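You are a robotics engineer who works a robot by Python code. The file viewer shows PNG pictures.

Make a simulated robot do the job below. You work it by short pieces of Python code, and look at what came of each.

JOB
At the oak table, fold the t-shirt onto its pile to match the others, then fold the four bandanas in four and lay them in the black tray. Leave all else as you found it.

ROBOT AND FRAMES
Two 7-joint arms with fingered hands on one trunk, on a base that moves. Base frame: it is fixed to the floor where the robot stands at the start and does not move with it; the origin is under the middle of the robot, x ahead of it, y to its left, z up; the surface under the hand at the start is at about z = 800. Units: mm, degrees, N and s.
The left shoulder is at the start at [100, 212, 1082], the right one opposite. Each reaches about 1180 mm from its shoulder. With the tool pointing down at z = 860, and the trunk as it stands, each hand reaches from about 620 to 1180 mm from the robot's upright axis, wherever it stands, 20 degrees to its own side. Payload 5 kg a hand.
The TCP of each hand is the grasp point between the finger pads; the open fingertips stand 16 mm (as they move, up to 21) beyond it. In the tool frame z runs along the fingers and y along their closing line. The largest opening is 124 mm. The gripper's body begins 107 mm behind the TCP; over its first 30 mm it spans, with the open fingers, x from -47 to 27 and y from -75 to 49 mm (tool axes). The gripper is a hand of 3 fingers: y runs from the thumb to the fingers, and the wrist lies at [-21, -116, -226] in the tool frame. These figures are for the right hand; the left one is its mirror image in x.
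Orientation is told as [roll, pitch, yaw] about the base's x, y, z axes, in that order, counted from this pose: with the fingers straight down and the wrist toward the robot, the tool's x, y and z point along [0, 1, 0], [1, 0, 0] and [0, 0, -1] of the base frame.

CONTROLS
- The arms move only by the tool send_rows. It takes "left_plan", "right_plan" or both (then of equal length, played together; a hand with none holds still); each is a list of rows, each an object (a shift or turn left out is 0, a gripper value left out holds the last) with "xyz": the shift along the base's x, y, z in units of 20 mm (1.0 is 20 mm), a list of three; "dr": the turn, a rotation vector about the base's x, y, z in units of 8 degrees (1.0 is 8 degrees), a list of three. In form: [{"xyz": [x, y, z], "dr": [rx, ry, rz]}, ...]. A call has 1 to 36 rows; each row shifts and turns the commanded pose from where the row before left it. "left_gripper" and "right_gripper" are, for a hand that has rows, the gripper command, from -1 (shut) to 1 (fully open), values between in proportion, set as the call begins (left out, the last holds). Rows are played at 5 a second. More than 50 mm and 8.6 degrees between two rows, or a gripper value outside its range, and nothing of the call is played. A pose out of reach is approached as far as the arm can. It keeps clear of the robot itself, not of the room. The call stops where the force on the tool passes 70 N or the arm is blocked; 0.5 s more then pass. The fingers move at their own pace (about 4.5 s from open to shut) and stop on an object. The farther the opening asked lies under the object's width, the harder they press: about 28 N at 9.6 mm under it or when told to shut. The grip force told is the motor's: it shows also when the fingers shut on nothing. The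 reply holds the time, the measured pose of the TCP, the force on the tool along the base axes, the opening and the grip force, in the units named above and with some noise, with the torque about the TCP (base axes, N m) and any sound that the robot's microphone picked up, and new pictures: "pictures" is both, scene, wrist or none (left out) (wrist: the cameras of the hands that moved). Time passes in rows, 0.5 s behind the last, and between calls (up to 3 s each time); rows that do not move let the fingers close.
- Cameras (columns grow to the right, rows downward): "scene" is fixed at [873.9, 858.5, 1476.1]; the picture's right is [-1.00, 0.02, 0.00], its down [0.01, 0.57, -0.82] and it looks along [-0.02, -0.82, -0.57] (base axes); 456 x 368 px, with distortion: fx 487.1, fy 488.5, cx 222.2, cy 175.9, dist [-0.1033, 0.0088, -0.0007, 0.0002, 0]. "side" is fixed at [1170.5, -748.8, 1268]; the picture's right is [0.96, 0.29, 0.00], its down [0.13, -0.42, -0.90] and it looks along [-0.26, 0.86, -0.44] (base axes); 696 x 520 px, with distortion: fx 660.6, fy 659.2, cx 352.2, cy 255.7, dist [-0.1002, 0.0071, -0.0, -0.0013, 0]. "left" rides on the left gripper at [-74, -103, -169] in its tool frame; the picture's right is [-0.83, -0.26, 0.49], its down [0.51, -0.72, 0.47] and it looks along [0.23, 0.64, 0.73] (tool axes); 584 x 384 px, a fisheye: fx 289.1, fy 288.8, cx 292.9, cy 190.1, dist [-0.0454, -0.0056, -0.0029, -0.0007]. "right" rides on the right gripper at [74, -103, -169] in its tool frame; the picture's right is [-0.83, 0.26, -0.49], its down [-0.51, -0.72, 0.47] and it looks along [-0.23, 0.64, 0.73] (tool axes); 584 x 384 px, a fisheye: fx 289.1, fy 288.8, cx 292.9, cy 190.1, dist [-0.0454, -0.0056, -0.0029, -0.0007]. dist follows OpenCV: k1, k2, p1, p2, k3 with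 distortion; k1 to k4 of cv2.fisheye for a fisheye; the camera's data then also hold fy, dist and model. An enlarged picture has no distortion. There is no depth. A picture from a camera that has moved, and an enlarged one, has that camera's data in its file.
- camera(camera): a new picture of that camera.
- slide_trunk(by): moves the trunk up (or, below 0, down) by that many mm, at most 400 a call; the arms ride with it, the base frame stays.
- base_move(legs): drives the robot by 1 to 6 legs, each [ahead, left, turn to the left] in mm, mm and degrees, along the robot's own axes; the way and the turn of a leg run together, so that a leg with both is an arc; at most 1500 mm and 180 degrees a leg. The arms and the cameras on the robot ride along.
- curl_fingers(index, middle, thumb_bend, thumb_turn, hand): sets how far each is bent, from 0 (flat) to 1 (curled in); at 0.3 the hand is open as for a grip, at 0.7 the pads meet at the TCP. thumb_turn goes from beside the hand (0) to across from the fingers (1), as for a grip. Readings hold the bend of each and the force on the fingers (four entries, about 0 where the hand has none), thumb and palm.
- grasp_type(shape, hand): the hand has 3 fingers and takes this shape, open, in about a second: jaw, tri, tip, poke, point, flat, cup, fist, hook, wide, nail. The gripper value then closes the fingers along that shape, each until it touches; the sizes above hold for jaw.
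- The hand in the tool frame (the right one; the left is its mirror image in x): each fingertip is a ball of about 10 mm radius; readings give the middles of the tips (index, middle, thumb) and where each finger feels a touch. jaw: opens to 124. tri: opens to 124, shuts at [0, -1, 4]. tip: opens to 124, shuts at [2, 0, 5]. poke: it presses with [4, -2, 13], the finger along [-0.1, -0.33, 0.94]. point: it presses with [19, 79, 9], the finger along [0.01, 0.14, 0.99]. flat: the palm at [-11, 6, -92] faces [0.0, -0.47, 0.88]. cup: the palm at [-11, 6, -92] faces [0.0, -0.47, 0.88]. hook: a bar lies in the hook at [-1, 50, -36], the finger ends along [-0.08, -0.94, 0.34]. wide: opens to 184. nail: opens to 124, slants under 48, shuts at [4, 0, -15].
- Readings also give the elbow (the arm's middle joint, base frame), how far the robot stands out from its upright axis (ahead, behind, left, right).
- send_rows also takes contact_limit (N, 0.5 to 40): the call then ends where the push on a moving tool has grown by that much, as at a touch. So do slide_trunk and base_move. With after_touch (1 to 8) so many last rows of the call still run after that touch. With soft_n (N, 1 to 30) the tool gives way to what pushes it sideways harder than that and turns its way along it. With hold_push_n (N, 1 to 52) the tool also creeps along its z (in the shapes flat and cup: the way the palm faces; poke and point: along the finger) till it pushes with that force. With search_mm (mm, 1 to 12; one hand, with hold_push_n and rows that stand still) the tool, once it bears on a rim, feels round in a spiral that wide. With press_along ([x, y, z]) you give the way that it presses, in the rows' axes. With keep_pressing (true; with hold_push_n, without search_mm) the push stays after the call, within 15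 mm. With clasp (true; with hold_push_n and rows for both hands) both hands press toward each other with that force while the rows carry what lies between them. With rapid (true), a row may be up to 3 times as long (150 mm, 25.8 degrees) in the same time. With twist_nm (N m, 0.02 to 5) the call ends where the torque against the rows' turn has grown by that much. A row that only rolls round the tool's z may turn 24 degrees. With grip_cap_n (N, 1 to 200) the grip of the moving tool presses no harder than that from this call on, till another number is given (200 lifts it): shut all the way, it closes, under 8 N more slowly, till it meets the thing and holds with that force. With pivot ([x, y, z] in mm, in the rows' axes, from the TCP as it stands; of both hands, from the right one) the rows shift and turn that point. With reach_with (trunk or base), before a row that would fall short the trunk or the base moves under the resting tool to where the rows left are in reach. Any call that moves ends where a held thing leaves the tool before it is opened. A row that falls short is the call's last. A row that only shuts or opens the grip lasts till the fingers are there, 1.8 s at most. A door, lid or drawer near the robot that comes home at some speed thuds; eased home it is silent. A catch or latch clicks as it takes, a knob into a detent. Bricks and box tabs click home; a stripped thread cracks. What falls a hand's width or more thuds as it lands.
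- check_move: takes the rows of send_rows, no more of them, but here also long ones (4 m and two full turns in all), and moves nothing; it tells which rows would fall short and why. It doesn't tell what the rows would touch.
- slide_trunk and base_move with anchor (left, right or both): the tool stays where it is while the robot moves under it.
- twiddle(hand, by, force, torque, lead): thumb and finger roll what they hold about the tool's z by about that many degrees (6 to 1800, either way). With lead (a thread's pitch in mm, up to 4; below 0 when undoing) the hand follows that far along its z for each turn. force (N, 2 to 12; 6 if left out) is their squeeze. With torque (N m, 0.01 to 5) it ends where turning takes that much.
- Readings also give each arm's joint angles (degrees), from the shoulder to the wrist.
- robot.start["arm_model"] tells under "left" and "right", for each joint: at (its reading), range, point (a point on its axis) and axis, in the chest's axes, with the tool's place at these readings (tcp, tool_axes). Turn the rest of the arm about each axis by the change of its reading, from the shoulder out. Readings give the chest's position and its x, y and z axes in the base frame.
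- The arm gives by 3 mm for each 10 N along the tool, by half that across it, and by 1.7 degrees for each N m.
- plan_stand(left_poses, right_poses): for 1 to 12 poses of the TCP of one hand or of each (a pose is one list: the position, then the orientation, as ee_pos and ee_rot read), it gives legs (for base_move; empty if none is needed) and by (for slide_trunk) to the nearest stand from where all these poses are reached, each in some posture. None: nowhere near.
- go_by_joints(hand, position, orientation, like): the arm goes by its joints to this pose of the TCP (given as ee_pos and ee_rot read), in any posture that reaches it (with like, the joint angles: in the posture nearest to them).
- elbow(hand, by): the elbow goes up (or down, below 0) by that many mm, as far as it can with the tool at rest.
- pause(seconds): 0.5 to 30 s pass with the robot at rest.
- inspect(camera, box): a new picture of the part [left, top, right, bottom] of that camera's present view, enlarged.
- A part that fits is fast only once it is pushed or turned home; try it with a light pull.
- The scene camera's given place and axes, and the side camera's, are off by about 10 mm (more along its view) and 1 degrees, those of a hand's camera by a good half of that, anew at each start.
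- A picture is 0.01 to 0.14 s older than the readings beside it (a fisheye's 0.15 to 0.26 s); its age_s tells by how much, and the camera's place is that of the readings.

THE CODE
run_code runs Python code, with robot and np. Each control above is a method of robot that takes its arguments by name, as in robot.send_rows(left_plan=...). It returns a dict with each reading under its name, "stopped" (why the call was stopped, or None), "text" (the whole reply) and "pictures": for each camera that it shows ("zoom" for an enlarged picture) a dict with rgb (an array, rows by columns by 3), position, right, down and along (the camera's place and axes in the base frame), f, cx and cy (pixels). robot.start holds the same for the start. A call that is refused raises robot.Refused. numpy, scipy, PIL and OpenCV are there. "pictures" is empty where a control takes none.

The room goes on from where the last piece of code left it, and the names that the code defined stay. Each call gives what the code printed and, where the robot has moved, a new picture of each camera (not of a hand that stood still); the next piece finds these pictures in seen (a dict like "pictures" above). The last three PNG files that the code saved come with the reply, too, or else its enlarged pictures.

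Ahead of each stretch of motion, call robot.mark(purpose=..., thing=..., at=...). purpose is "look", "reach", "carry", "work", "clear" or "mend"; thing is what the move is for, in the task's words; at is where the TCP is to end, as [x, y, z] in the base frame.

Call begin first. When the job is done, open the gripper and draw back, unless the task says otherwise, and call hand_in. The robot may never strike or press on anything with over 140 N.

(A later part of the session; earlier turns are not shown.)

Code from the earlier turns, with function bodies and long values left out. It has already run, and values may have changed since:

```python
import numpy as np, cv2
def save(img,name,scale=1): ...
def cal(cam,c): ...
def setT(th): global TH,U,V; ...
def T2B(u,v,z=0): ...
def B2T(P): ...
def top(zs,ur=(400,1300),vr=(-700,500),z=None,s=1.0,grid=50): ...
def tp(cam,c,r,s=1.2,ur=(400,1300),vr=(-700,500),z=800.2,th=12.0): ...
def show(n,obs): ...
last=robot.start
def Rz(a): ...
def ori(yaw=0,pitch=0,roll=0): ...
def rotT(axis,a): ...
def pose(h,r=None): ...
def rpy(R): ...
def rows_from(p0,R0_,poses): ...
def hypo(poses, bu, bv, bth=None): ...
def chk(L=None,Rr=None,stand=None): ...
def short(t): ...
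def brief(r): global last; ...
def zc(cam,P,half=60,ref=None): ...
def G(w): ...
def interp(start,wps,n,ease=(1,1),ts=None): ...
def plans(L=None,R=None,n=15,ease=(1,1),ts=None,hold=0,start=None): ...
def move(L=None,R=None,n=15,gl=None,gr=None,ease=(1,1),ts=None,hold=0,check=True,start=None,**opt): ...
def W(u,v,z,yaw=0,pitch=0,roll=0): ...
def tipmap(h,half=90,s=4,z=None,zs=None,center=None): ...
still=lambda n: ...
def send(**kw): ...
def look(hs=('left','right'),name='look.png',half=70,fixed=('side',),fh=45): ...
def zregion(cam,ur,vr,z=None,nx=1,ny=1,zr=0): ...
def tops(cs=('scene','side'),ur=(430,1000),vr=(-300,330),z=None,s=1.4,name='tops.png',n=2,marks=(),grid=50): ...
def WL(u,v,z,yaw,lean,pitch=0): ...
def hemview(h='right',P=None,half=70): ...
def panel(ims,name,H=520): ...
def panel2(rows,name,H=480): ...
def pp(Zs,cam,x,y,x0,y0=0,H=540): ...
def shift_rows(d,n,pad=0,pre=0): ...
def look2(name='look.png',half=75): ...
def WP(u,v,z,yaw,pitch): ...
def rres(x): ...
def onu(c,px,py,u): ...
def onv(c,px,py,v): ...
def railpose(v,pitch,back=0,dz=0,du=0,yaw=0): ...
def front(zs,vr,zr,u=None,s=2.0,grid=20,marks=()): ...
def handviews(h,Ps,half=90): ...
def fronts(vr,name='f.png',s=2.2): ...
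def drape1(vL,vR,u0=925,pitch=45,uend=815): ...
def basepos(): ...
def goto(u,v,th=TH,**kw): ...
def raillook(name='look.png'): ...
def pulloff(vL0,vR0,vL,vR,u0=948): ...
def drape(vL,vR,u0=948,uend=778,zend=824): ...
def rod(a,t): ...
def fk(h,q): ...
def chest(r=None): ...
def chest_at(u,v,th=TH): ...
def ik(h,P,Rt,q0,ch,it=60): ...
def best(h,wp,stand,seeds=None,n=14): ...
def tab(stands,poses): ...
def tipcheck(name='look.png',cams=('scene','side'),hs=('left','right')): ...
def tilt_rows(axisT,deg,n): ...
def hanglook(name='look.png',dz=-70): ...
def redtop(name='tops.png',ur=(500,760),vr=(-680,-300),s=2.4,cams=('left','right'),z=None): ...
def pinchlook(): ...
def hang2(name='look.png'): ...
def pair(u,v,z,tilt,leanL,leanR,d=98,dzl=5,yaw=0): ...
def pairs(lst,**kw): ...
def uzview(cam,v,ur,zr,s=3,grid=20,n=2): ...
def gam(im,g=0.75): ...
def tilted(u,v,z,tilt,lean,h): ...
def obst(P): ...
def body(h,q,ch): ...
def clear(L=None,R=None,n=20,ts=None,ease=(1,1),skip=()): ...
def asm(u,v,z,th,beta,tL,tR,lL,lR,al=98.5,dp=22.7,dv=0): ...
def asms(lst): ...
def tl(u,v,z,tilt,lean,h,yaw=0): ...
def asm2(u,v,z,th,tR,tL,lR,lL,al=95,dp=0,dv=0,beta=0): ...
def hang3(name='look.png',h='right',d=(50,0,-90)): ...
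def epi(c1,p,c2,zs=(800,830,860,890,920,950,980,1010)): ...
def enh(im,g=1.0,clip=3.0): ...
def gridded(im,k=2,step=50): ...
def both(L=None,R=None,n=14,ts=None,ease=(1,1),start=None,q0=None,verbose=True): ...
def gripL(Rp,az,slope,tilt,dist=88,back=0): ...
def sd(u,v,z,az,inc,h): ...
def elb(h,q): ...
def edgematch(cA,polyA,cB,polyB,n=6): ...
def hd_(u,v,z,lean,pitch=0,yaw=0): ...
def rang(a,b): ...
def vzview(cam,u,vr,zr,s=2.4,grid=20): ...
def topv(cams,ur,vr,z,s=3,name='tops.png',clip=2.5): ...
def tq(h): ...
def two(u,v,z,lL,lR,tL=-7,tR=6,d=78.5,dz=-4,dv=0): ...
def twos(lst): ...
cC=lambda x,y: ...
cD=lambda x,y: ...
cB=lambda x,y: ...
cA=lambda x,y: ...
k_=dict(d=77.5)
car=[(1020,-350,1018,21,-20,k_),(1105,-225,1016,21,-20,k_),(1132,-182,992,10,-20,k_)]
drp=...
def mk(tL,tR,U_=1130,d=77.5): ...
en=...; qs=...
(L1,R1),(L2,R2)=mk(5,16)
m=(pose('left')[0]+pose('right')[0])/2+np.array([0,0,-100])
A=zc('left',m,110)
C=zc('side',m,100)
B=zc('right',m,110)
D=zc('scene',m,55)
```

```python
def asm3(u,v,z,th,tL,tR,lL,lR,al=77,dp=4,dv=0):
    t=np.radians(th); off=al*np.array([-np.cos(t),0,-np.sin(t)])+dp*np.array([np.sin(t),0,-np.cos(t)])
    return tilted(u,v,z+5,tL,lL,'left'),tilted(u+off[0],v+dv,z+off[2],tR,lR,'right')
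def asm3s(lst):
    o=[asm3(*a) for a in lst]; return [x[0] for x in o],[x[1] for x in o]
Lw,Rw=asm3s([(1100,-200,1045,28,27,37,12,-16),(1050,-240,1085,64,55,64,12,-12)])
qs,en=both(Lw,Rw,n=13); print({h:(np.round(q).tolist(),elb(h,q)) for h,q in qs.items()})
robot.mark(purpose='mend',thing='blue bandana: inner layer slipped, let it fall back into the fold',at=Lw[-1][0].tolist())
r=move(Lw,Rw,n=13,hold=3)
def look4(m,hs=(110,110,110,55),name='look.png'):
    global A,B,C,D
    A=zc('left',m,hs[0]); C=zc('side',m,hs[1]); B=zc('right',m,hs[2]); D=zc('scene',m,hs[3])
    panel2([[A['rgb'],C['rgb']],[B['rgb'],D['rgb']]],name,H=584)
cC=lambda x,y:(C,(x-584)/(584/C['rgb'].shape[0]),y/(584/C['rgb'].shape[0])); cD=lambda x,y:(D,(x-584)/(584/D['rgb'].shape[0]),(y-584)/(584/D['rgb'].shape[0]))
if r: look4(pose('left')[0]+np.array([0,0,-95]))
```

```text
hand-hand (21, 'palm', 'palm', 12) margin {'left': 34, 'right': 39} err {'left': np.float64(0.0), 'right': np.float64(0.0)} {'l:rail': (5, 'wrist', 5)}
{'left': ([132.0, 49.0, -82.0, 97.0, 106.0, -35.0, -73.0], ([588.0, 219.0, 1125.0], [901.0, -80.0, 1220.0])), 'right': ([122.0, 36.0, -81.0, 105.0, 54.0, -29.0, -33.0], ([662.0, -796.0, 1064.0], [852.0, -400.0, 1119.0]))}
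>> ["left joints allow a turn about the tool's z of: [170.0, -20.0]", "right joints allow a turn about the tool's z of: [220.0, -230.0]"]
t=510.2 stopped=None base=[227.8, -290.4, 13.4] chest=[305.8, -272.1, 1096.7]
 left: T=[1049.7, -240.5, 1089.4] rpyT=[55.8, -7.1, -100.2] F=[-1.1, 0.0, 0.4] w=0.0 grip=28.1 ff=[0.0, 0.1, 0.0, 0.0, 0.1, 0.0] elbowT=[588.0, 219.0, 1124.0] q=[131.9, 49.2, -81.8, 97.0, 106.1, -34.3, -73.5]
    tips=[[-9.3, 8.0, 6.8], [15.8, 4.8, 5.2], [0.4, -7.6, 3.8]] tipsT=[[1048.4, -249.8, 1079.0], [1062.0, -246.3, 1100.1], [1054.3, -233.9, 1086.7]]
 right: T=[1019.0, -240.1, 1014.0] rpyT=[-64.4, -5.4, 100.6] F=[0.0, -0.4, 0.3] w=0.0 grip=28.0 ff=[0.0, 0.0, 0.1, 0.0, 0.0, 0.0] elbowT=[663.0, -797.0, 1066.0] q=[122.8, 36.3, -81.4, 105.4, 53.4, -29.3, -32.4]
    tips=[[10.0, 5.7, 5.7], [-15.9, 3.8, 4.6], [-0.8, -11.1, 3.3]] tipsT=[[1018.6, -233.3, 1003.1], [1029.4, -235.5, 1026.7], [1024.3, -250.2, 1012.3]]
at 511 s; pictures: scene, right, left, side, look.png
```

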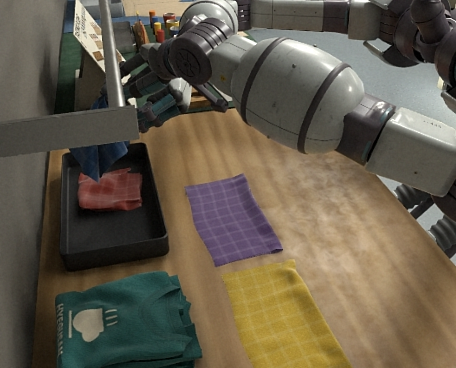

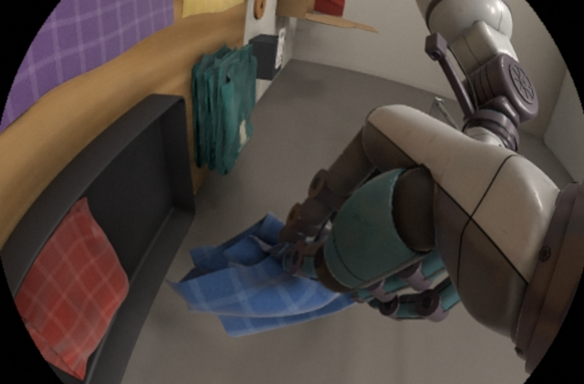

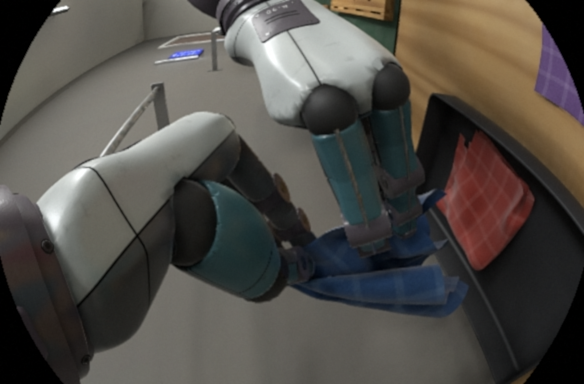

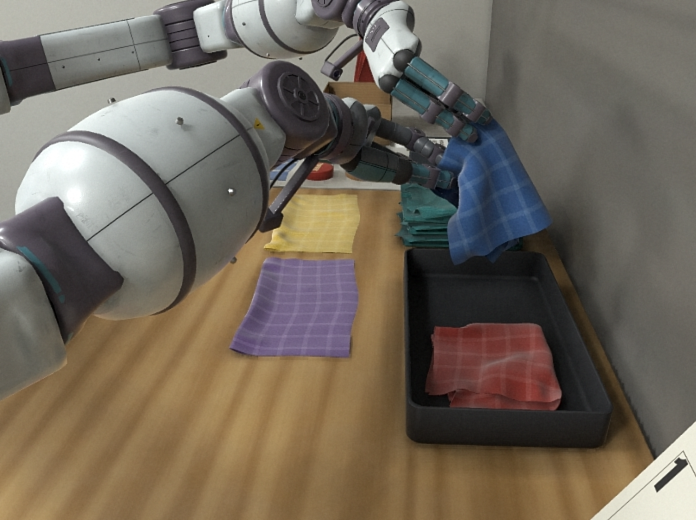

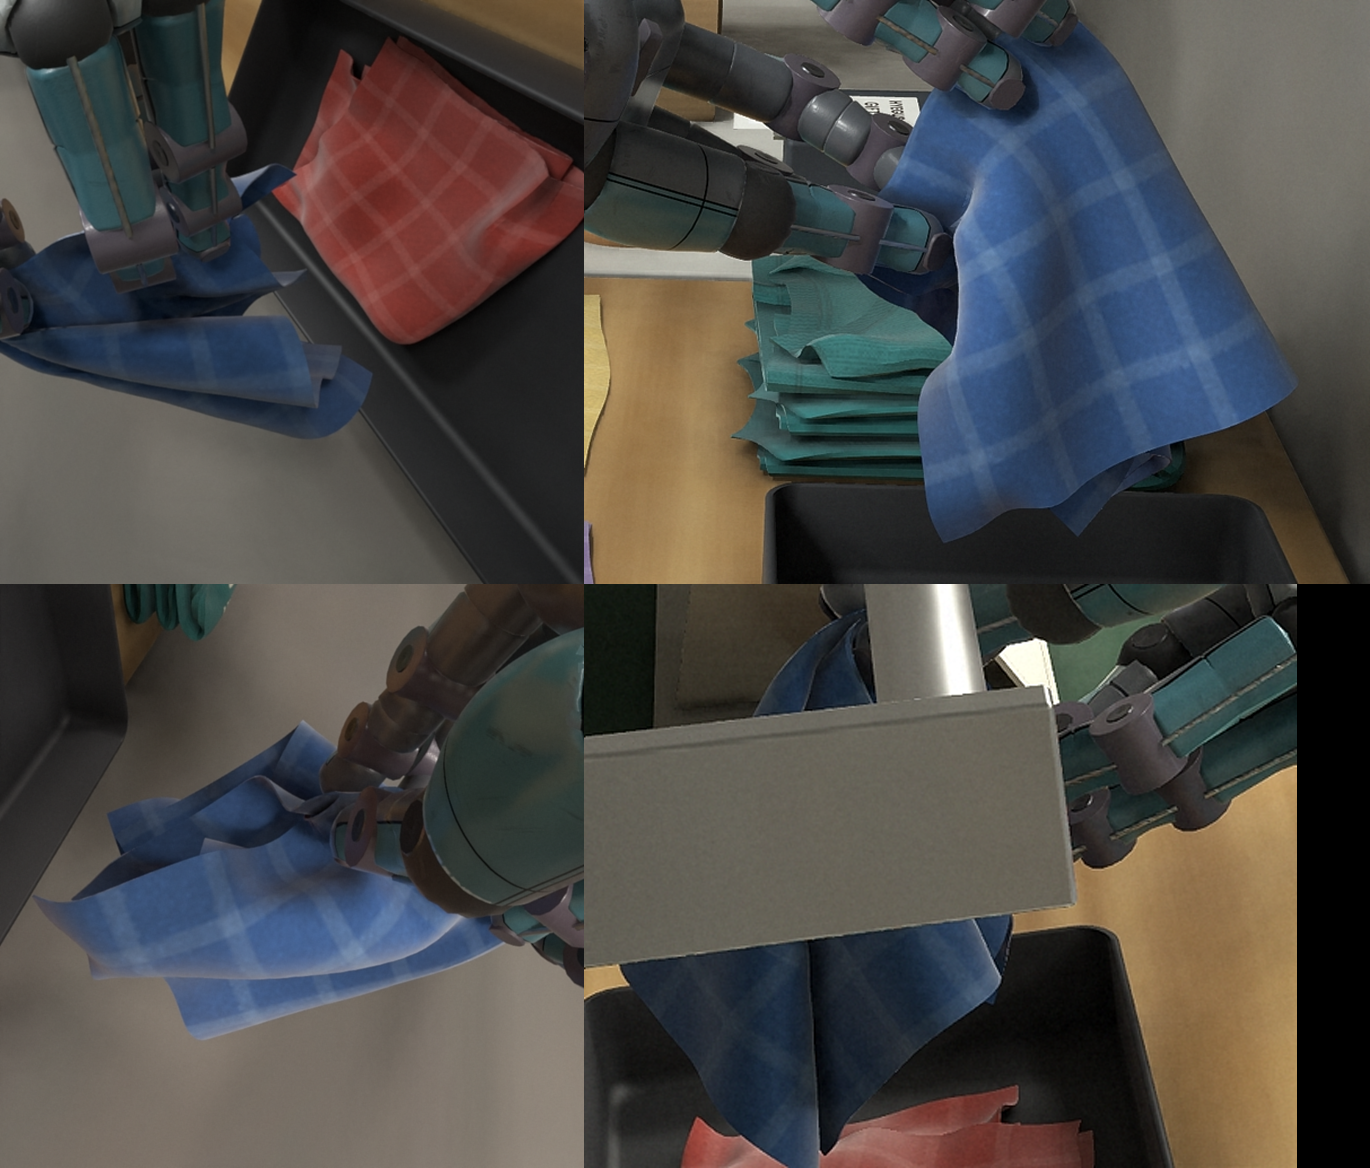

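```python
def safe(L=None,R=None,n=14,ts=None,ease=(1,1),minrail=15,minhh=8,**kw):
    import io,contextlib
    ch=chest(); qs={h:np.array(last[h+'_joint angles'],float) for h in ('left','right')}
    path={h:(interp(pose(h),w,n,ease,ts) if w is not None else [pose(h)]*n) for h,w in (('left',L),('right',R))}
    bad=[]
    for i in range(n):
        bd={}
        for h in qs:
            qs[h],ep,_,_=ik(h,*path[h][i],qs[h],ch); bd[h]=body(h,qs[h],ch)
            for nm,P,r_ in bd[h]:
                for k,d in obst(P).items():
                    lim={'rail':minrail,'wall':15,'tray':5,'pile':8,'sign':15,'right table':10,'left table':10,'table':(-5 if nm in('fing','thumb') else 12)}[k]
                    if d-r_<lim: bad.append((h,nm,k,i,round(d-r_)))
        for a in bd['left']:
            for b in bd['right']:
                d=np.linalg.norm(a[1]-b[1])-a[2]-b[2]
                if d<minhh: bad.append(('hands',a[0],b[0],i,round(d)))
    if bad: print('NOT RUN, too close:',bad[:8]); return None
    return move(L,R,n=n,ts=ts,ease=ease,**kw)
Lw=[tilted(1040,-250,1088,52,11,'left'),tilted(980,-320,1075,42,6,'left'),tilted(920,-390,1060,35,0,'left')]
Rw=[tilted(1005,-250,1014,62,-12,'right'),tilted(900,-325,1022,52,-8,'right'),tilted(800,-392,1030,45,-4,'right')]
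robot.mark(purpose='mend',thing='blue bandana: let it hang freely from its middle',at=Lw[-1][0].tolist())
r=safe(Lw,Rw,n=16,ts=[0.3,0.65,1],gr=60,hold=4)
if r: look4(pose('left')[0]+np.array([0,0,-95]))
```

```text
>> ["left joints allow a turn about the tool's z of: [170.0, -70.0]", "right joints allow a turn about the tool's z of: [40.0, -200.0]"]
t=515.2 stopped=None base=[227.8, -290.5, 13.4] chest=[306.0, -272.1, 1096.0]
 left: T=[920.4, -390.2, 1060.0] rpyT=[35.1, 0.0, -89.7] F=[-0.7, -0.3, -0.1] w=0.0 grip=27.9 ff=[0.0, 0.1, 0.0, 0.0, 0.0, 0.0] elbowT=[636.0, 131.0, 1223.0] q=[146.5, 35.9, -93.6, 107.7, 88.3, -47.1, -22.9]
    tips=[[-9.3, 8.0, 6.8], [15.8, 4.8, 5.2], [-0.1, -7.9, 3.0]] tipsT=[[916.8, -398.3, 1049.1], [936.4, -394.9, 1064.8], [922.0, -382.3, 1057.5]]
 right: T=[800.7, -392.0, 1029.6] rpyT=[-45.0, -2.5, 93.1] F=[-0.1, -0.1, 0.3] w=59.2 grip=0.1 ff=[0.0, 0.1, 0.1, 0.0, 0.0, 0.0] elbowT=[529.0, -937.0, 1116.0] q=[131.3, 59.3, -78.0, 134.3, 74.4, -48.9, -22.4]
    tips=[[8.6, 39.9, 5.3], [-16.3, 40.5, 5.6], [0.0, -40.4, 4.3]] tipsT=[[796.2, -351.9, 1021.5], [814.0, -351.1, 1038.9], [805.9, -432.1, 1024.8]]
at 516 s; pictures: scene, right, left, side, look.png
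```

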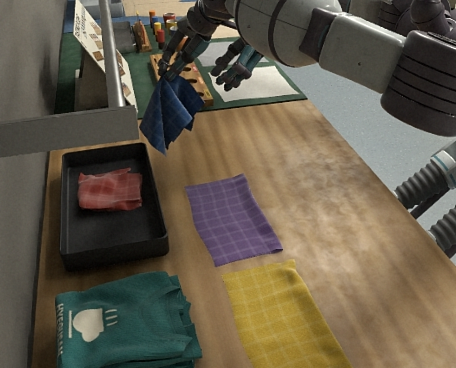

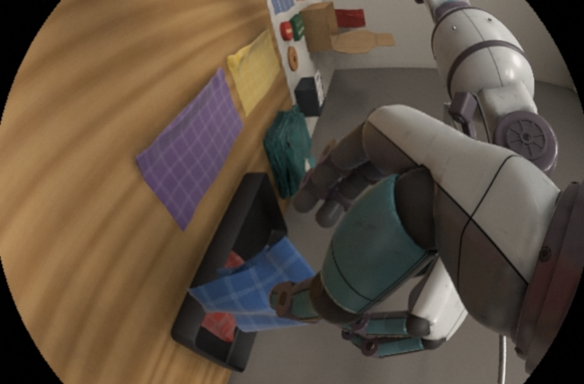

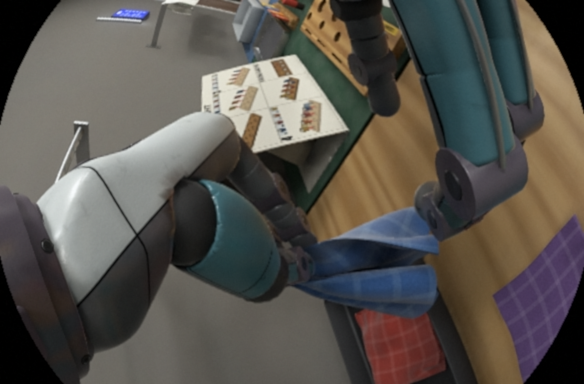

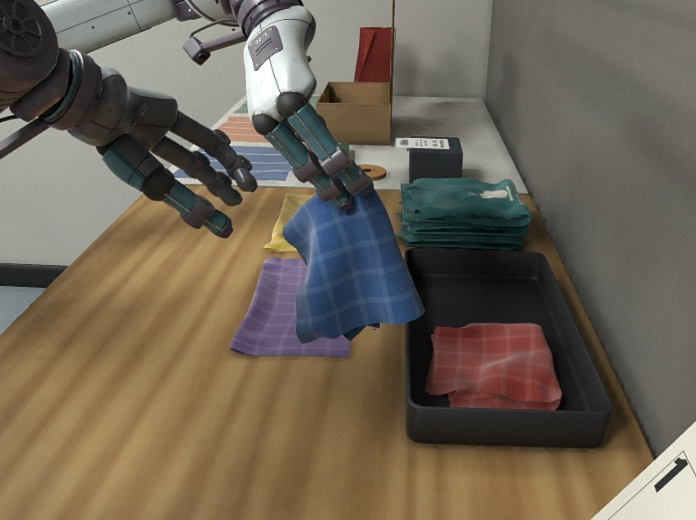

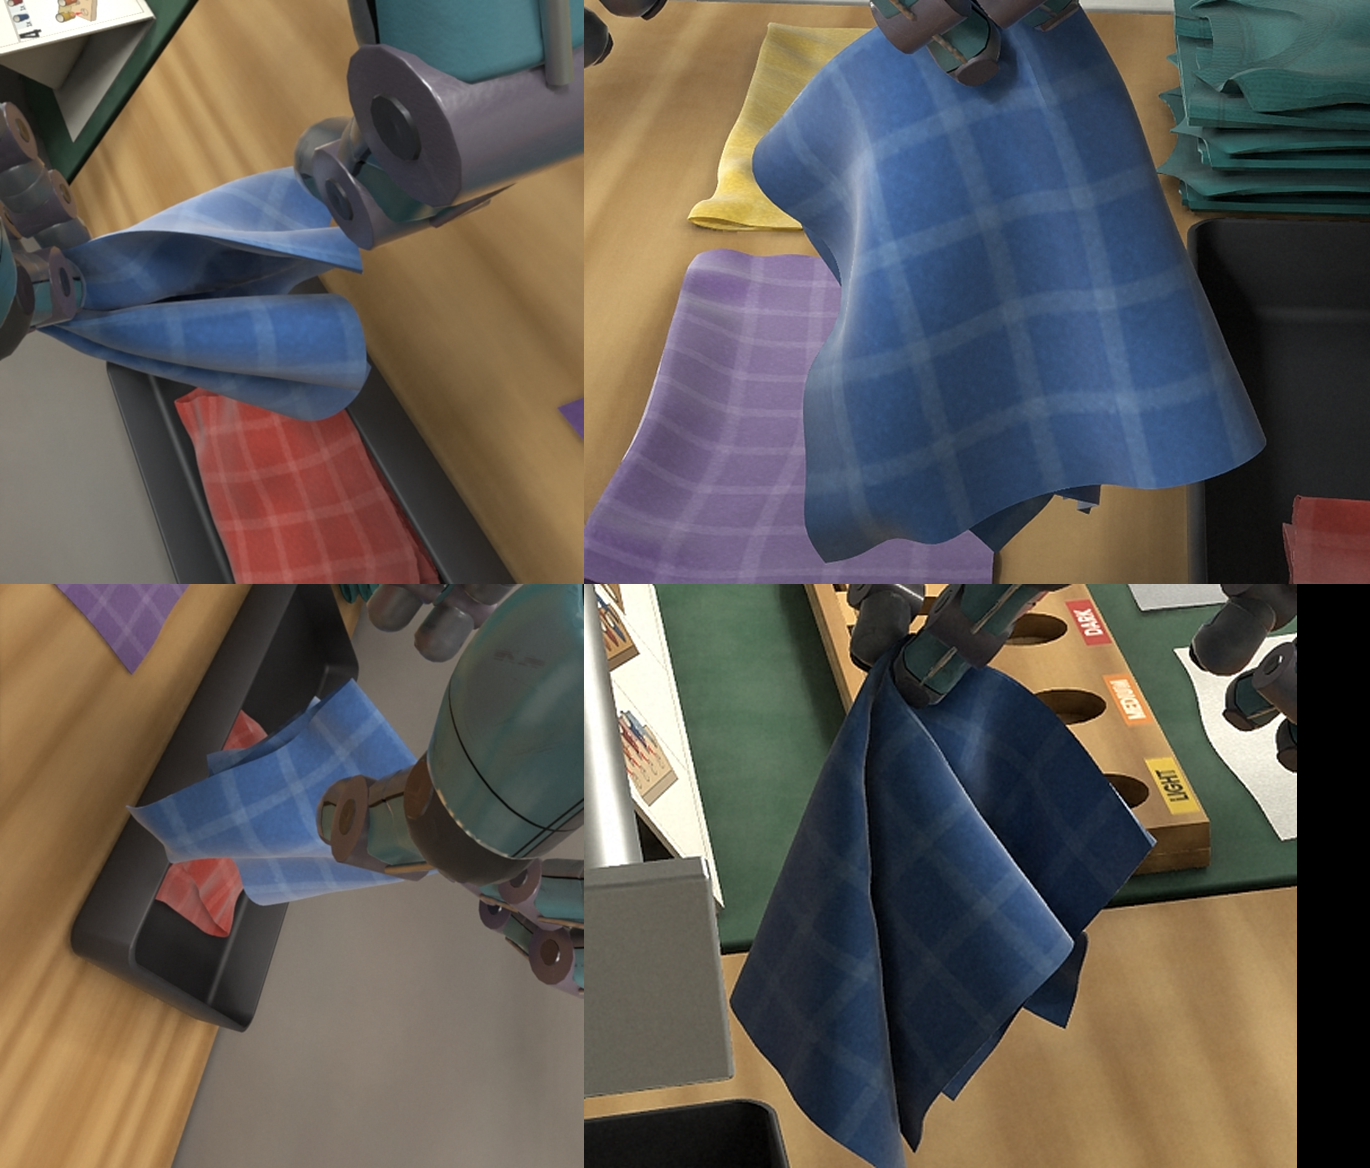

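```python
F1=show('fold end silhouette',[cC(1266,441),cD(731,1002)])
show('-v outer corner',[cC(826,561),cB(128,806)])
show('-v inner corner',[cC(995,565),cD(900,1167)])
show('crest end',[cD(1155,842),cB(355,678)])
show('+v flute',[cD(1075,945),cA(365,330)])
C=zc('side',F1+T2B(-20,0,25),75); D=zc('scene',F1+T2B(-15,0,20),34)
save(gridded(enh(C['rgb'],clip=2.5),1.7),'c.png'); save(gridded(enh(D['rgb'],clip=3),2.3),'d.png')
```

```text
fold end silhouette [1003.3 -396.5  923.6] [1.8 1.8]
-v outer corner [ 876.1 -411.8  884.1] [1.1 1.1]
-v inner corner [ 935.8 -373.2  859.4] [11.8 11.8]
crest end [ 850.8 -345.3  993. ] [0.7 0.7]
+v flute [ 883.8 -337.   962.5] [1.2 1.2]
at 516 s; pictures: c.png, d.png
```

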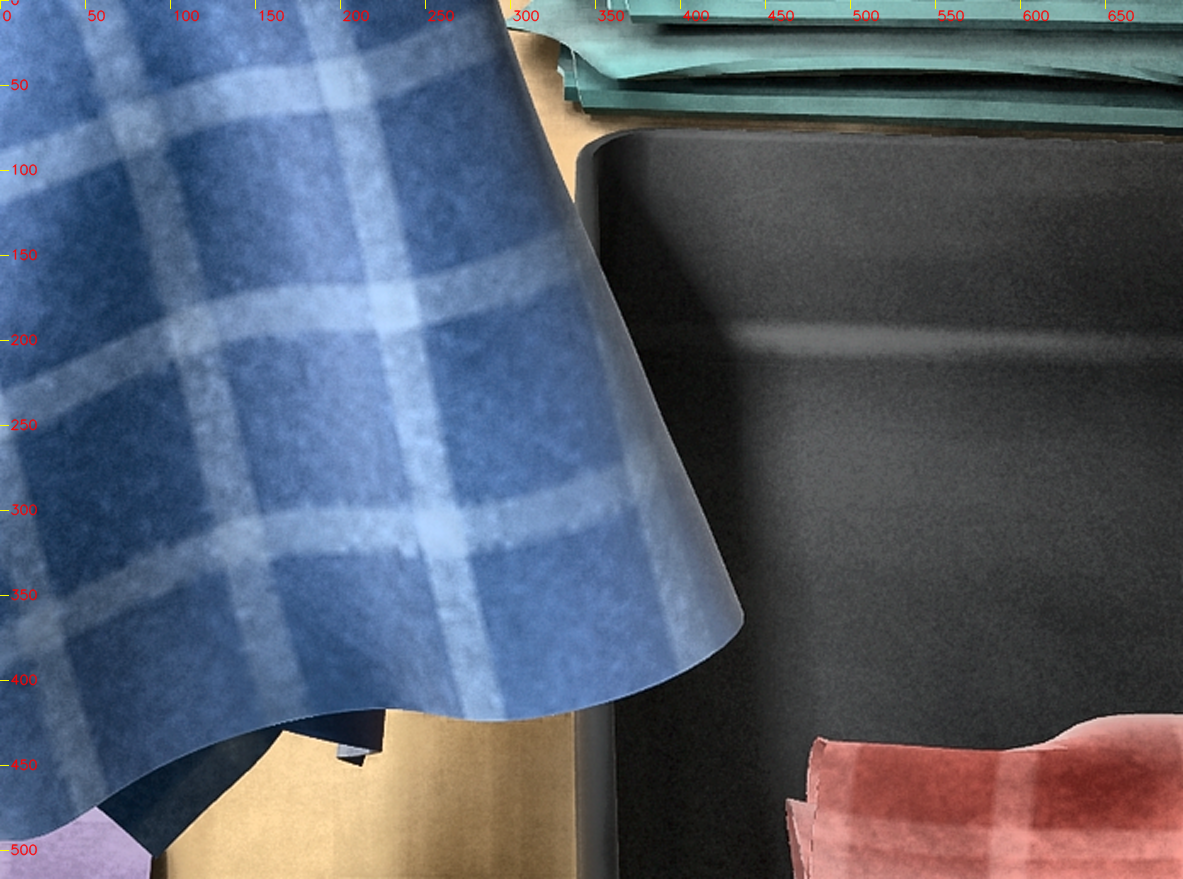

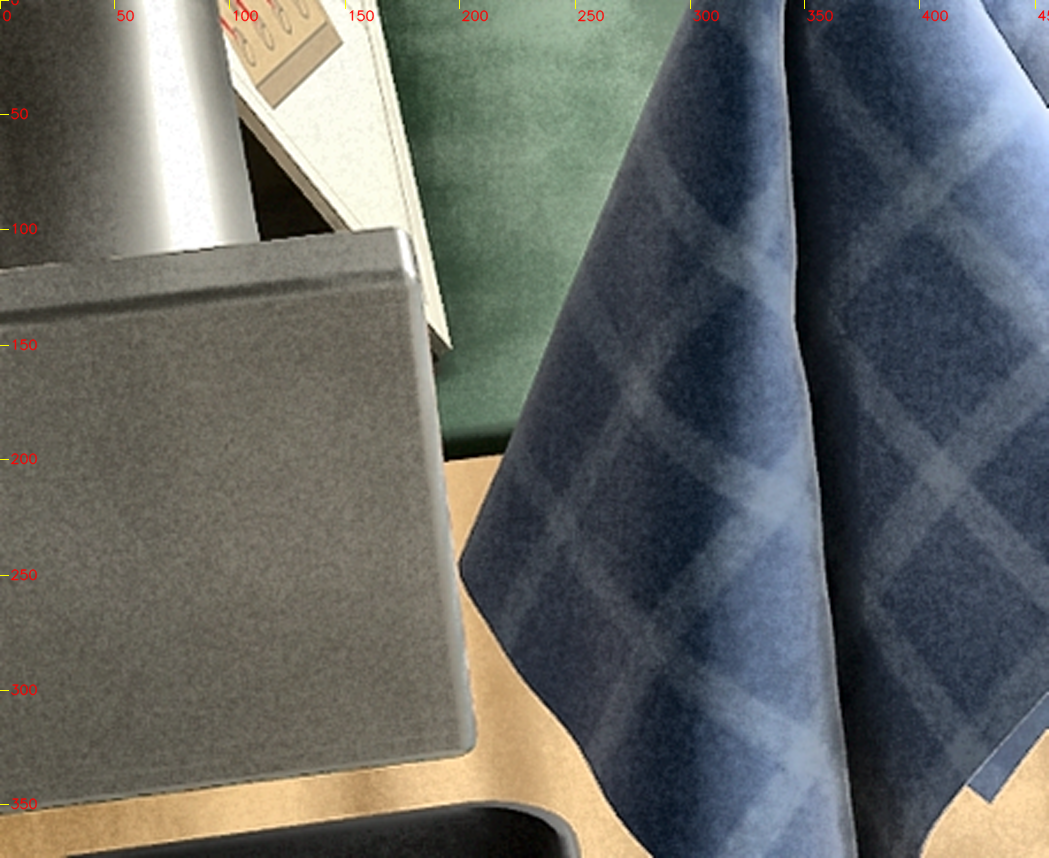

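```python
Lw=[tl(905,-365,1140,35,0,'left',45),hd_(880,-335,1215,35)]
Rw=[tl(800,-470,1045,58,-10,'right',20),hd_(900,-490,1068,-82)]
print(rang(pose('right'),Rw[0]),rang(Rw[0],Rw[1]))
Rw=[hd_(890,-490,1068,-82)]
Lw=[hd_(880,-335,1215,35)]
print(rang(pose('right'),Rw[0]),rang(pose('left'),Lw[0]))
Lw=[tl(905,-365,1140,35,0,'left',45),hd_(880,-335,1215,35)]
mid=interp(pose('right'),Rw,2,ease=(0,0))[0]; Rw=[(T2B(815,-490,1050),mid[1]),Rw[0]]
qs,en=both(Lw,Rw,n=20,ts=[0.5,1]); print({h:(np.round(q).tolist(),elb(h,q)) for h,q in qs.items()})
robot.mark(purpose='mend',thing='blue bandana: take it by a corner to refold',at=Rw[-1][0].tolist())
r=safe(Lw,Rw,n=21,ts=[0.5,1],gr=40,hold=3)
if r: look4(pose('left')[0]+np.array([0,0,-110]),hs=(110,150,120,55))
```

```text
27.98616702425542 155.72343848972824
142.55803574296078 109.04442253213331
hand-hand (45, 'palm', 'palm', 3) margin {'left': 10, 'right': 10} err {'left': np.float64(0.0), 'right': np.float64(0.0)} {}
{'left': ([153.0, 44.0, -85.0, 108.0, 91.0, -63.0, 83.0], ([577.0, 190.0, 1252.0], [764.0, -188.0, 1388.0])), 'right': ([119.0, 73.0, -83.0, 116.0, 139.0, -12.0, 34.0], ([428.0, -992.0, 1068.0], [774.0, -716.0, 1078.0]))}
Traceback (most recent call last):
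  File "code215", line 11, in <module>
    r=safe(Lw,Rw,n=21,ts=[0.5,1],gr=40,hold=3)
  File "code213", line 19, in safe
    return move(L,R,n=n,ts=ts,ease=ease,**kw)
  File "code16", line 29, in move
    kw=plans(L,R,n,ease,ts,hold,start)
  File "code16", line 25, in plans
    assert mx<=50 and mr<=8.6,(h,mx,mr)
           ^^^^^^^^^^^^^^^^^^
AssertionError: ('left', np.float64(11.038908460220004), np.float64(10.567275813960123))
at 516 s; pictures: none, as the robot has not moved
```

```python
Lw=[tl(905,-355,1140,25,0,'left',45),tl(880,-320,1215,14,0,'left',90)]
Rw=[hd_(895,-520,1085,-82)]
mid=interp(pose('right'),Rw,2,ease=(0,0))[0]; Rw=[(T2B(810,-510,1060),mid[1]),Rw[0]]
qs,en=both(Lw,Rw,n=22,ts=[0.5,1]); print({h:(np.round(q).tolist(),elb(h,q)) for h,q in qs.items()})
r=safe(Lw,Rw,n=24,ts=[0.5,1],gr=40,hold=3)
if r: look4(pose('left')[0]+T2B(0,-40,-110),hs=(110,170,120,55))
```

```text
hand-hand (49, 'cam', 'palm', 0) margin {'left': 2, 'right': 10} err {'left': np.float64(0.0), 'right': np.float64(0.0)} {}
{'left': ([168.0, 25.0, -99.0, 97.0, 89.0, -93.0, 63.0], ([590.0, 49.0, 1380.0], [764.0, -354.0, 1439.0])), 'right': ([119.0, 75.0, -81.0, 114.0, 144.0, -17.0, 30.0], ([415.0, -997.0, 1071.0], [779.0, -746.0, 1095.0]))}
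>> ["left joints allow a turn about the tool's z of: [140.0, -40.0]", "right joints allow a turn about the tool's z of: [160.0, -210.0]"]
t=521.9 stopped=None base=[227.8, -290.5, 13.4] chest=[306.1, -272.1, 1096.9]
 left: T=[879.8, -319.3, 1215.1] rpyT=[14.0, -0.1, -0.3] F=[0.4, -0.2, -0.9] w=0.0 grip=27.6 ff=[0.0, 0.0, 0.1, 0.0, 0.0, 0.0] elbowT=[629.0, 54.0, 1325.0] q=[158.4, 25.5, -86.7, 97.2, 81.4, -101.6, 62.1]
    tips=[[-9.3, 8.0, 6.8], [15.8, 2.9, 3.6], [-0.7, -8.0, 2.9]] tipsT=[[887.8, -326.7, 1206.3], [882.8, -303.1, 1215.4], [871.8, -319.2, 1212.1]]
 right: T=[894.6, -519.9, 1085.1] rpyT=[81.9, 0.2, -0.1] F=[-0.3, -0.3, 0.3] w=40.3 grip=0.0 ff=[0.0, 0.1, 0.0, 0.1, 0.0, 0.1] elbowT=[415.0, -998.0, 1073.0] q=[119.8, 75.1, -81.2, 114.2, 143.7, -16.4, 30.7]
    tips=[[8.4, 30.0, 5.4], [-15.8, 30.5, 5.9], [-0.2, -30.1, 3.5]] tipsT=[[924.6, -513.5, 1092.6], [925.0, -516.4, 1068.5], [864.5, -516.5, 1084.5]]
at 522 s; pictures: scene, right, left, side, look.png
```

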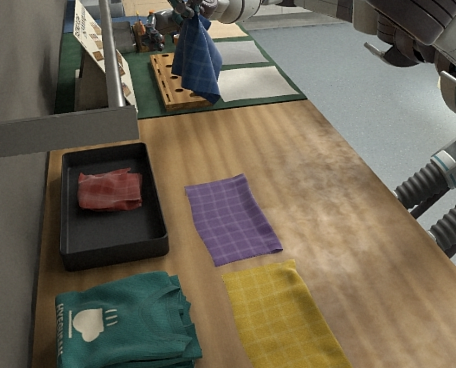

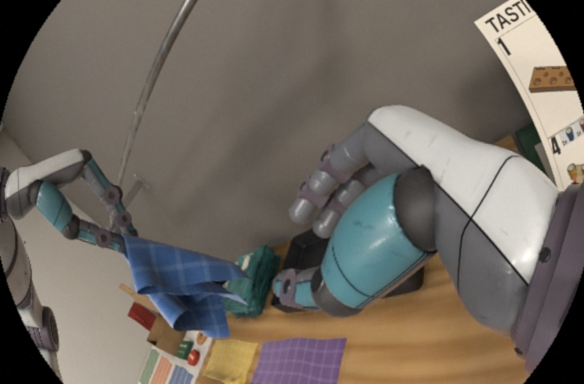

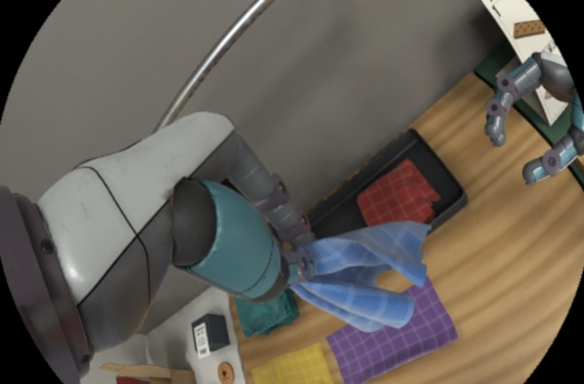

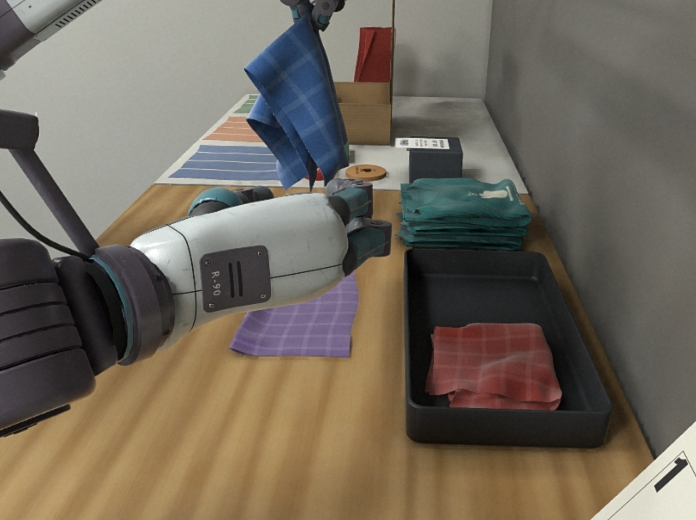

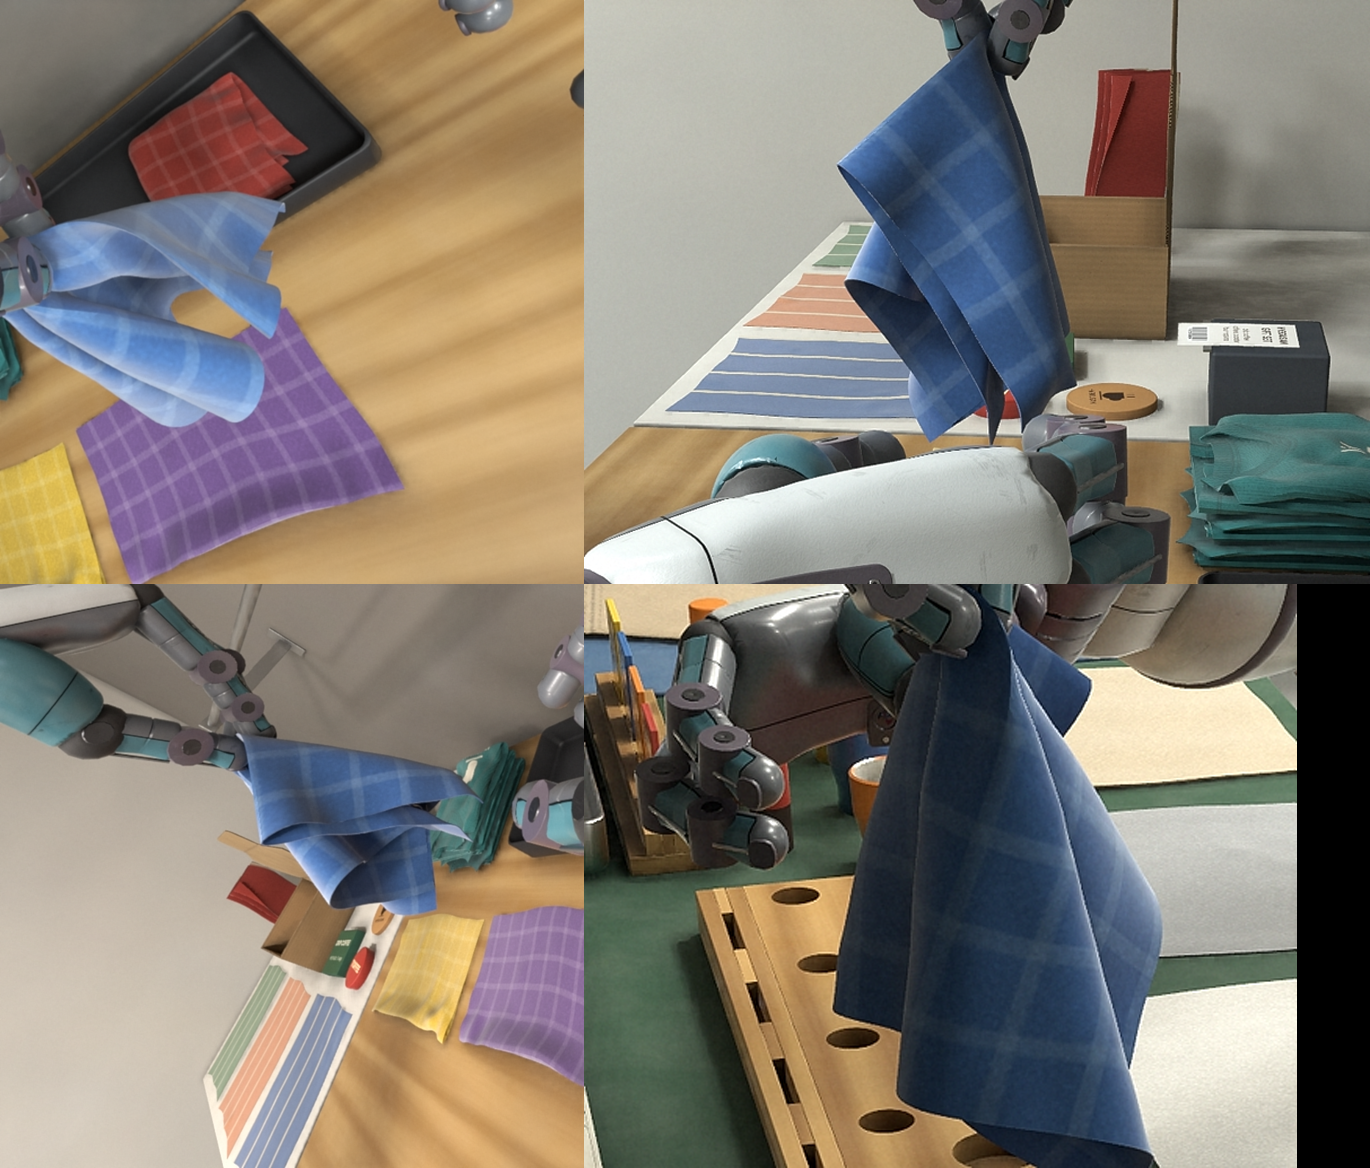

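```python
K1=show('K1',[cB(484,802),cA(285,205)]); K2=show('K2',[cB(474,845),cC(992,445)]); show('K2 b',[cA(271,253),cC(992,445)])
show('crest end',[cC(838,165),cB(268,843),cA(272,337)])
m=(K1+K2)/2+T2B(0,0,15)
B=zc('right',m,36); A=zc('left',m,36); C=zc('side',m,62)
save(gridded(enh(B['rgb'],clip=2),1.7),'b.png'); save(gridded(enh(A['rgb'],clip=2),1.7),'a.png'); save(gridded(enh(C['rgb'],clip=2),1.7),'c.png')
```

```text
K1 [ 903.1 -391.1 1048.5] [1.2 1.2]
K2 [ 883.4 -363.9 1035.2] [3.5 3.5]
K2 b [ 885.2 -368.4 1040.6] [0.2 0.2]
crest end [ 825.3 -376.1 1160.3] [3.4 4.8 3.3]
at 523 s; pictures: b.png, a.png, c.png
```

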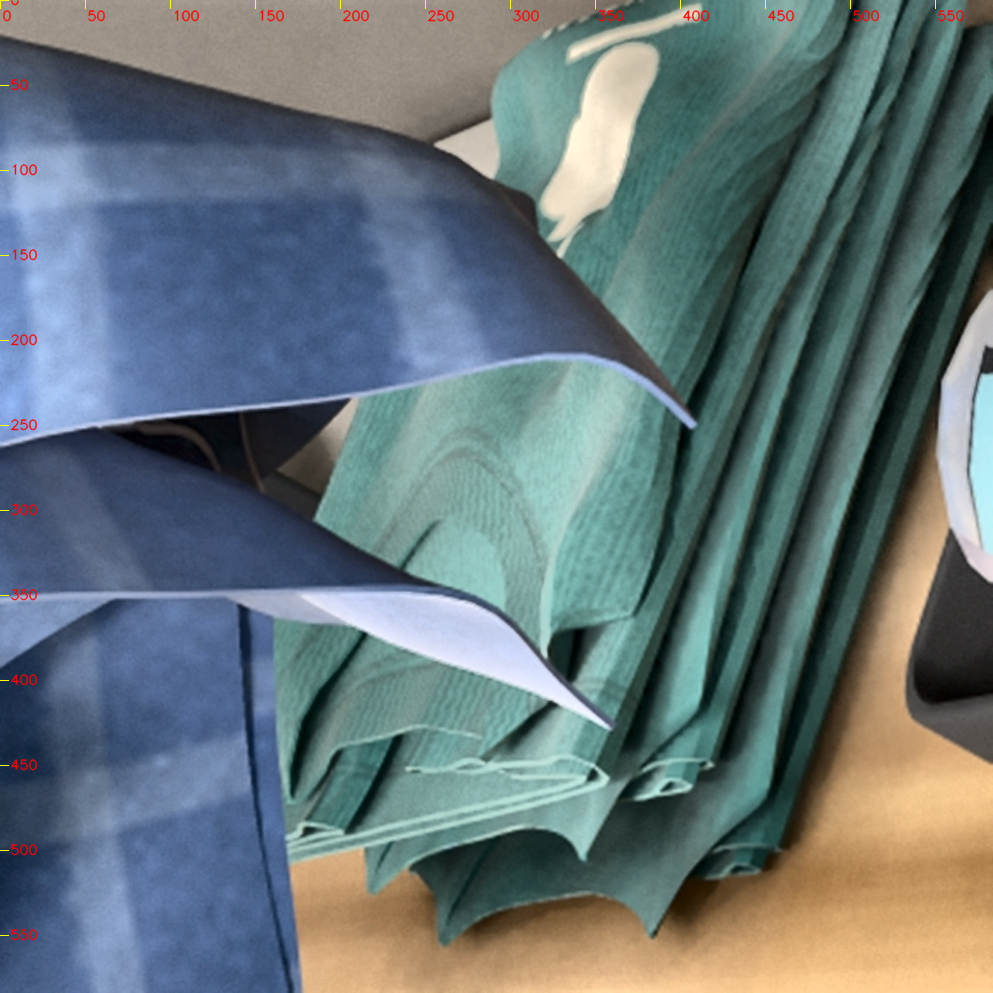

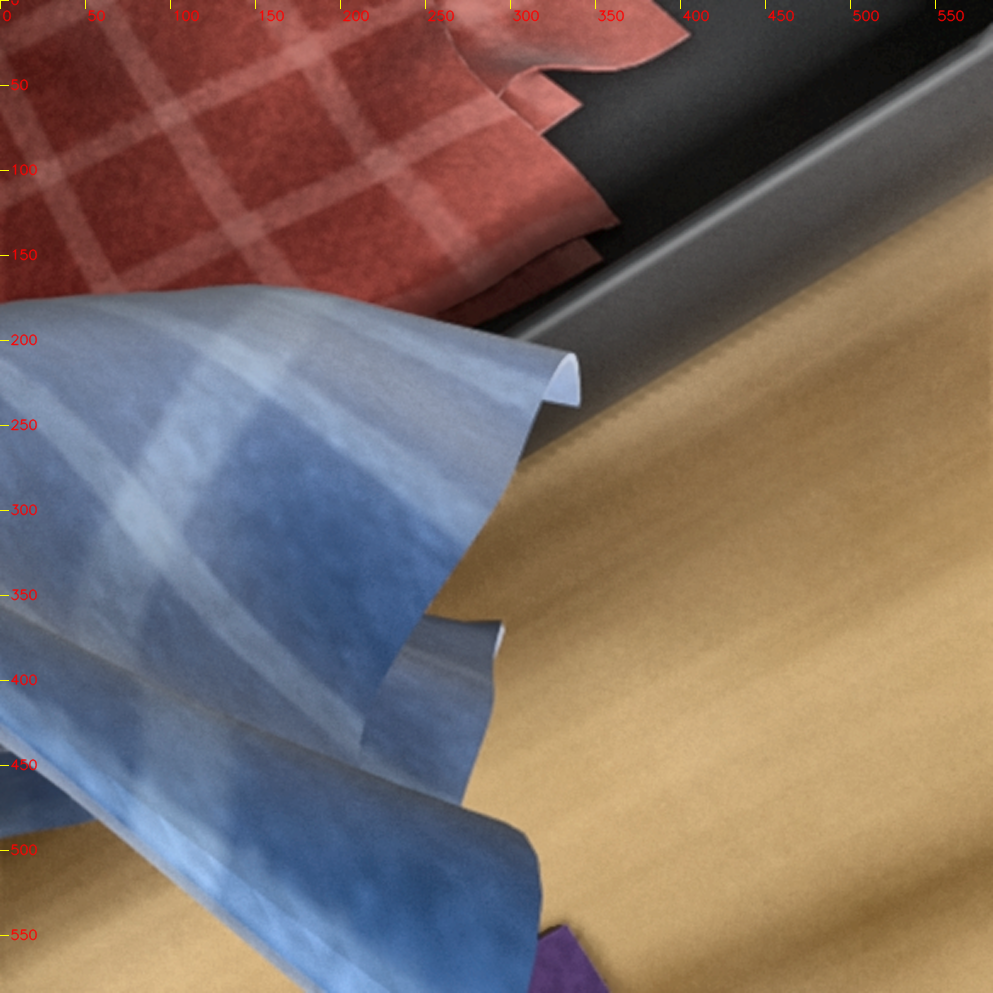

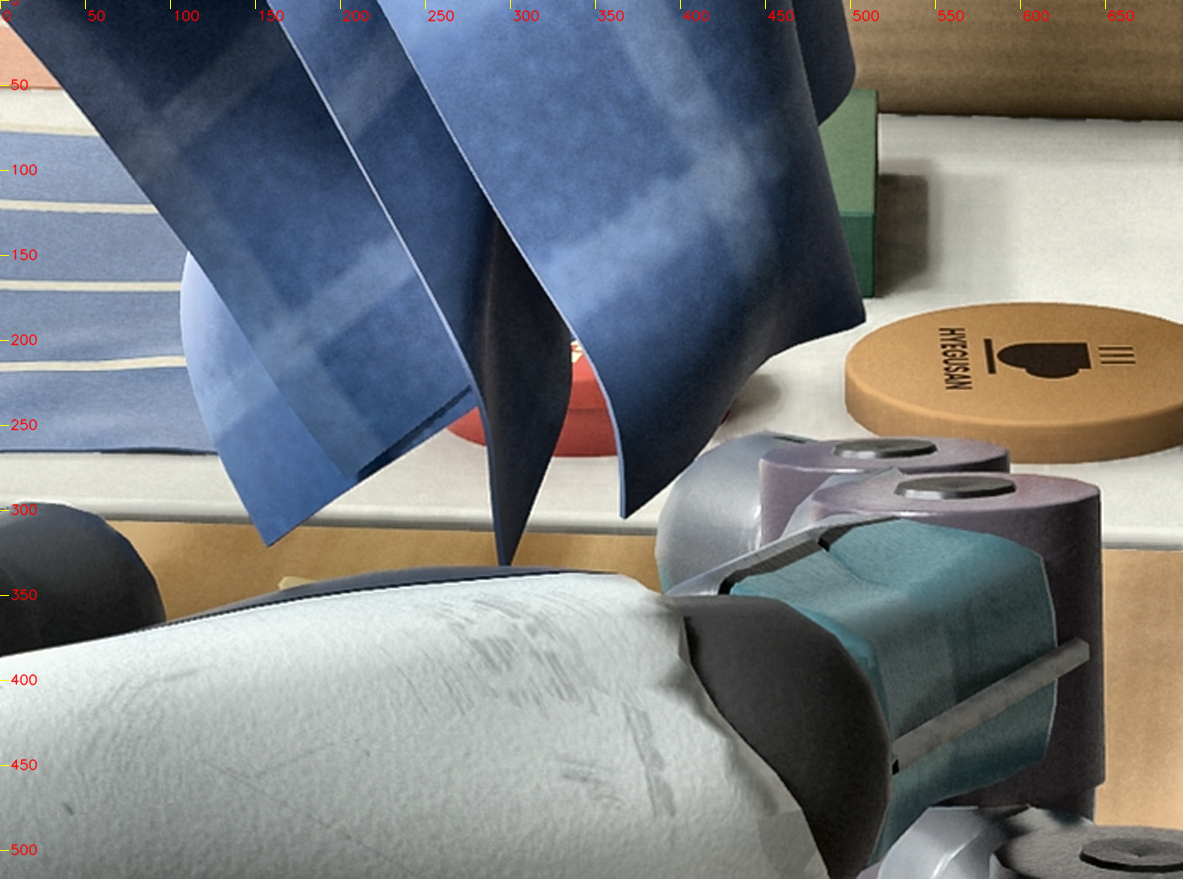

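```python
K1=show('K1',[(B,408,251),(C,367,305),(A,341,238)]); K2=show('K2',[(B,359,428),(C,296,338)])
print('K1 open edge'); a=edgematch(B,[(375,220),(330,210),(250,224),(150,240),(50,252)],C,[(367,305),(364,255),(352,218),(320,172),(285,118),(250,55),(220,0),(190,-60)])
print('K2 open edge'); b=edgematch(B,[(325,395),(290,358),(240,346),(150,348),(50,352)],C,[(296,338),(288,300),(286,255),(275,215),(245,160),(215,100),(190,55),(160,5),(130,-50)])
print('K1 end edge'); c=edgematch(C,[(400,275),(430,240),(455,210),(505,190)],B,[(408,251),(370,200),(330,150),(290,108),(255,84),(200,72)])
print('K2 end edge'); d=edgematch(C,[(312,300),(328,255),(336,215)],B,[(359,428),(320,408),(270,392),(220,374),(175,350),(140,335)])
```

```text
K1 [ 897.5 -390.4 1051.2] [2.9 2.6 2.1]
K2 [ 881.2 -365.9 1036.5] [1.8 1.8]
K1 open edge
(375, 220) [366. 292.] [ 898.5 -397.7 1058.9] [0. 0.]
(330, 210) [363. 252.] [ 897.7 -394.6 1065. ] [0. 0.]
(250, 224) [334. 193.] [ 892.3 -389.  1073.6] [0. 0.]
(150, 240) [286. 119.] [ 884.  -387.6 1086.1] [0.1 0.1]
(50, 252) [245.  47.] [ 877.  -384.9 1097.8] [0. 0.]
K2 open edge
(325, 395) [292. 317.] [ 881.7 -370.4 1044.1] [0. 0.]
(290, 358) [287. 273.] [ 882.  -377.1 1054.7] [0. 0.]
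(240, 346) [279. 229.] [ 880.6 -375.7 1062.4] [0. 0.]
(150, 348) [244. 158.] [ 874.6 -375.2 1075.1] [0. 0.]
(50, 352) [205.  82.] [ 868.1 -374.7 1088.4] [0. 0.]
K1 end edge
(400, 275) [363. 191.] [ 903.8 -392.  1060.1] [0. 0.]
(430, 240) [333. 154.] [ 908.5 -386.9 1064.9] [0. 0.]
(455, 210) [306. 125.] [ 912.4 -381.9 1068.8] [0. 0.]
(505, 190) [286. 105.] [ 919.9 -366.9 1067.8] [0. 0.]
K2 end edge
(312, 300) [295. 400.] [ 883.4 -355.4 1042. ] [0. 0.]
(328, 255) [243. 382.] [ 885.2 -345.  1047.2] [0. 0.]
(336, 215) [201. 364.] [ 886.1 -339.9 1053.3] [0. 0.]
at 523 s; pictures: none, as the robot has not moved
```

```python
def frame(pT,yT,zT):
    y=T2B(*yT); y/=np.linalg.norm(y); z=T2B(*zT); z-=y*(y@z); z/=np.linalg.norm(z); return (T2B(*pT),np.c_[np.cross(y,z),y,z])
yT=(0.6,-0.72,0.36); zT=np.array([0.79,0.60,-0.12])
g=np.array([883.5,-377.5,1064])
G0=frame(g,yT,zT); zz=np.array(B2T(G0[1][:,2])); print(zz,B2T(G0[1][:,0]),rang(pose('right'),G0))
mid=interp(pose('right'),[G0],2,ease=(0,0))[0]
Rw=[(T2B(850,-470,1080),mid[1]),frame(g-55*zz,yT,zT),G0]
qs,en=both(None,Rw,n=15,ts=[0.3,0.65,1]); print(np.round(qs['right']),elb('right',qs['right']))
robot.mark(purpose='reach',thing='blue bandana: two corners together',at=G0[0].tolist())
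r=safe(None,Rw,n=15,ts=[0.3,0.65,1],gr=50,hold=1)
if r: look4(pose('right')[0],hs=(40,70,60,30))
```

```text
[ 0.79130856  0.59959315 -0.11966129] [-0.1291817   0.35524969  0.92580222] 54.01331633175398
hand-hand (133, 'fing', 'fing', 14) margin {'left': 12, 'right': 0} err {'left': np.float64(0.0), 'right': np.float64(5.9)} {}
[110.  48. -81. 137. 164.  85. -26.] ([590.0, -876.0, 993.0], [639.0, -437.0, 1030.0])
NOT RUN: right hand would fall short: row 8, 9 (row 8: joint 4 at its end (1 is at the shoulder); short by 5.0 mm and 2.0 degrees; another posture of the arm reaches the last pose; with reach_with the robot looks for a place from which the rows are in reach)
at 523 s; pictures: scene, side
```

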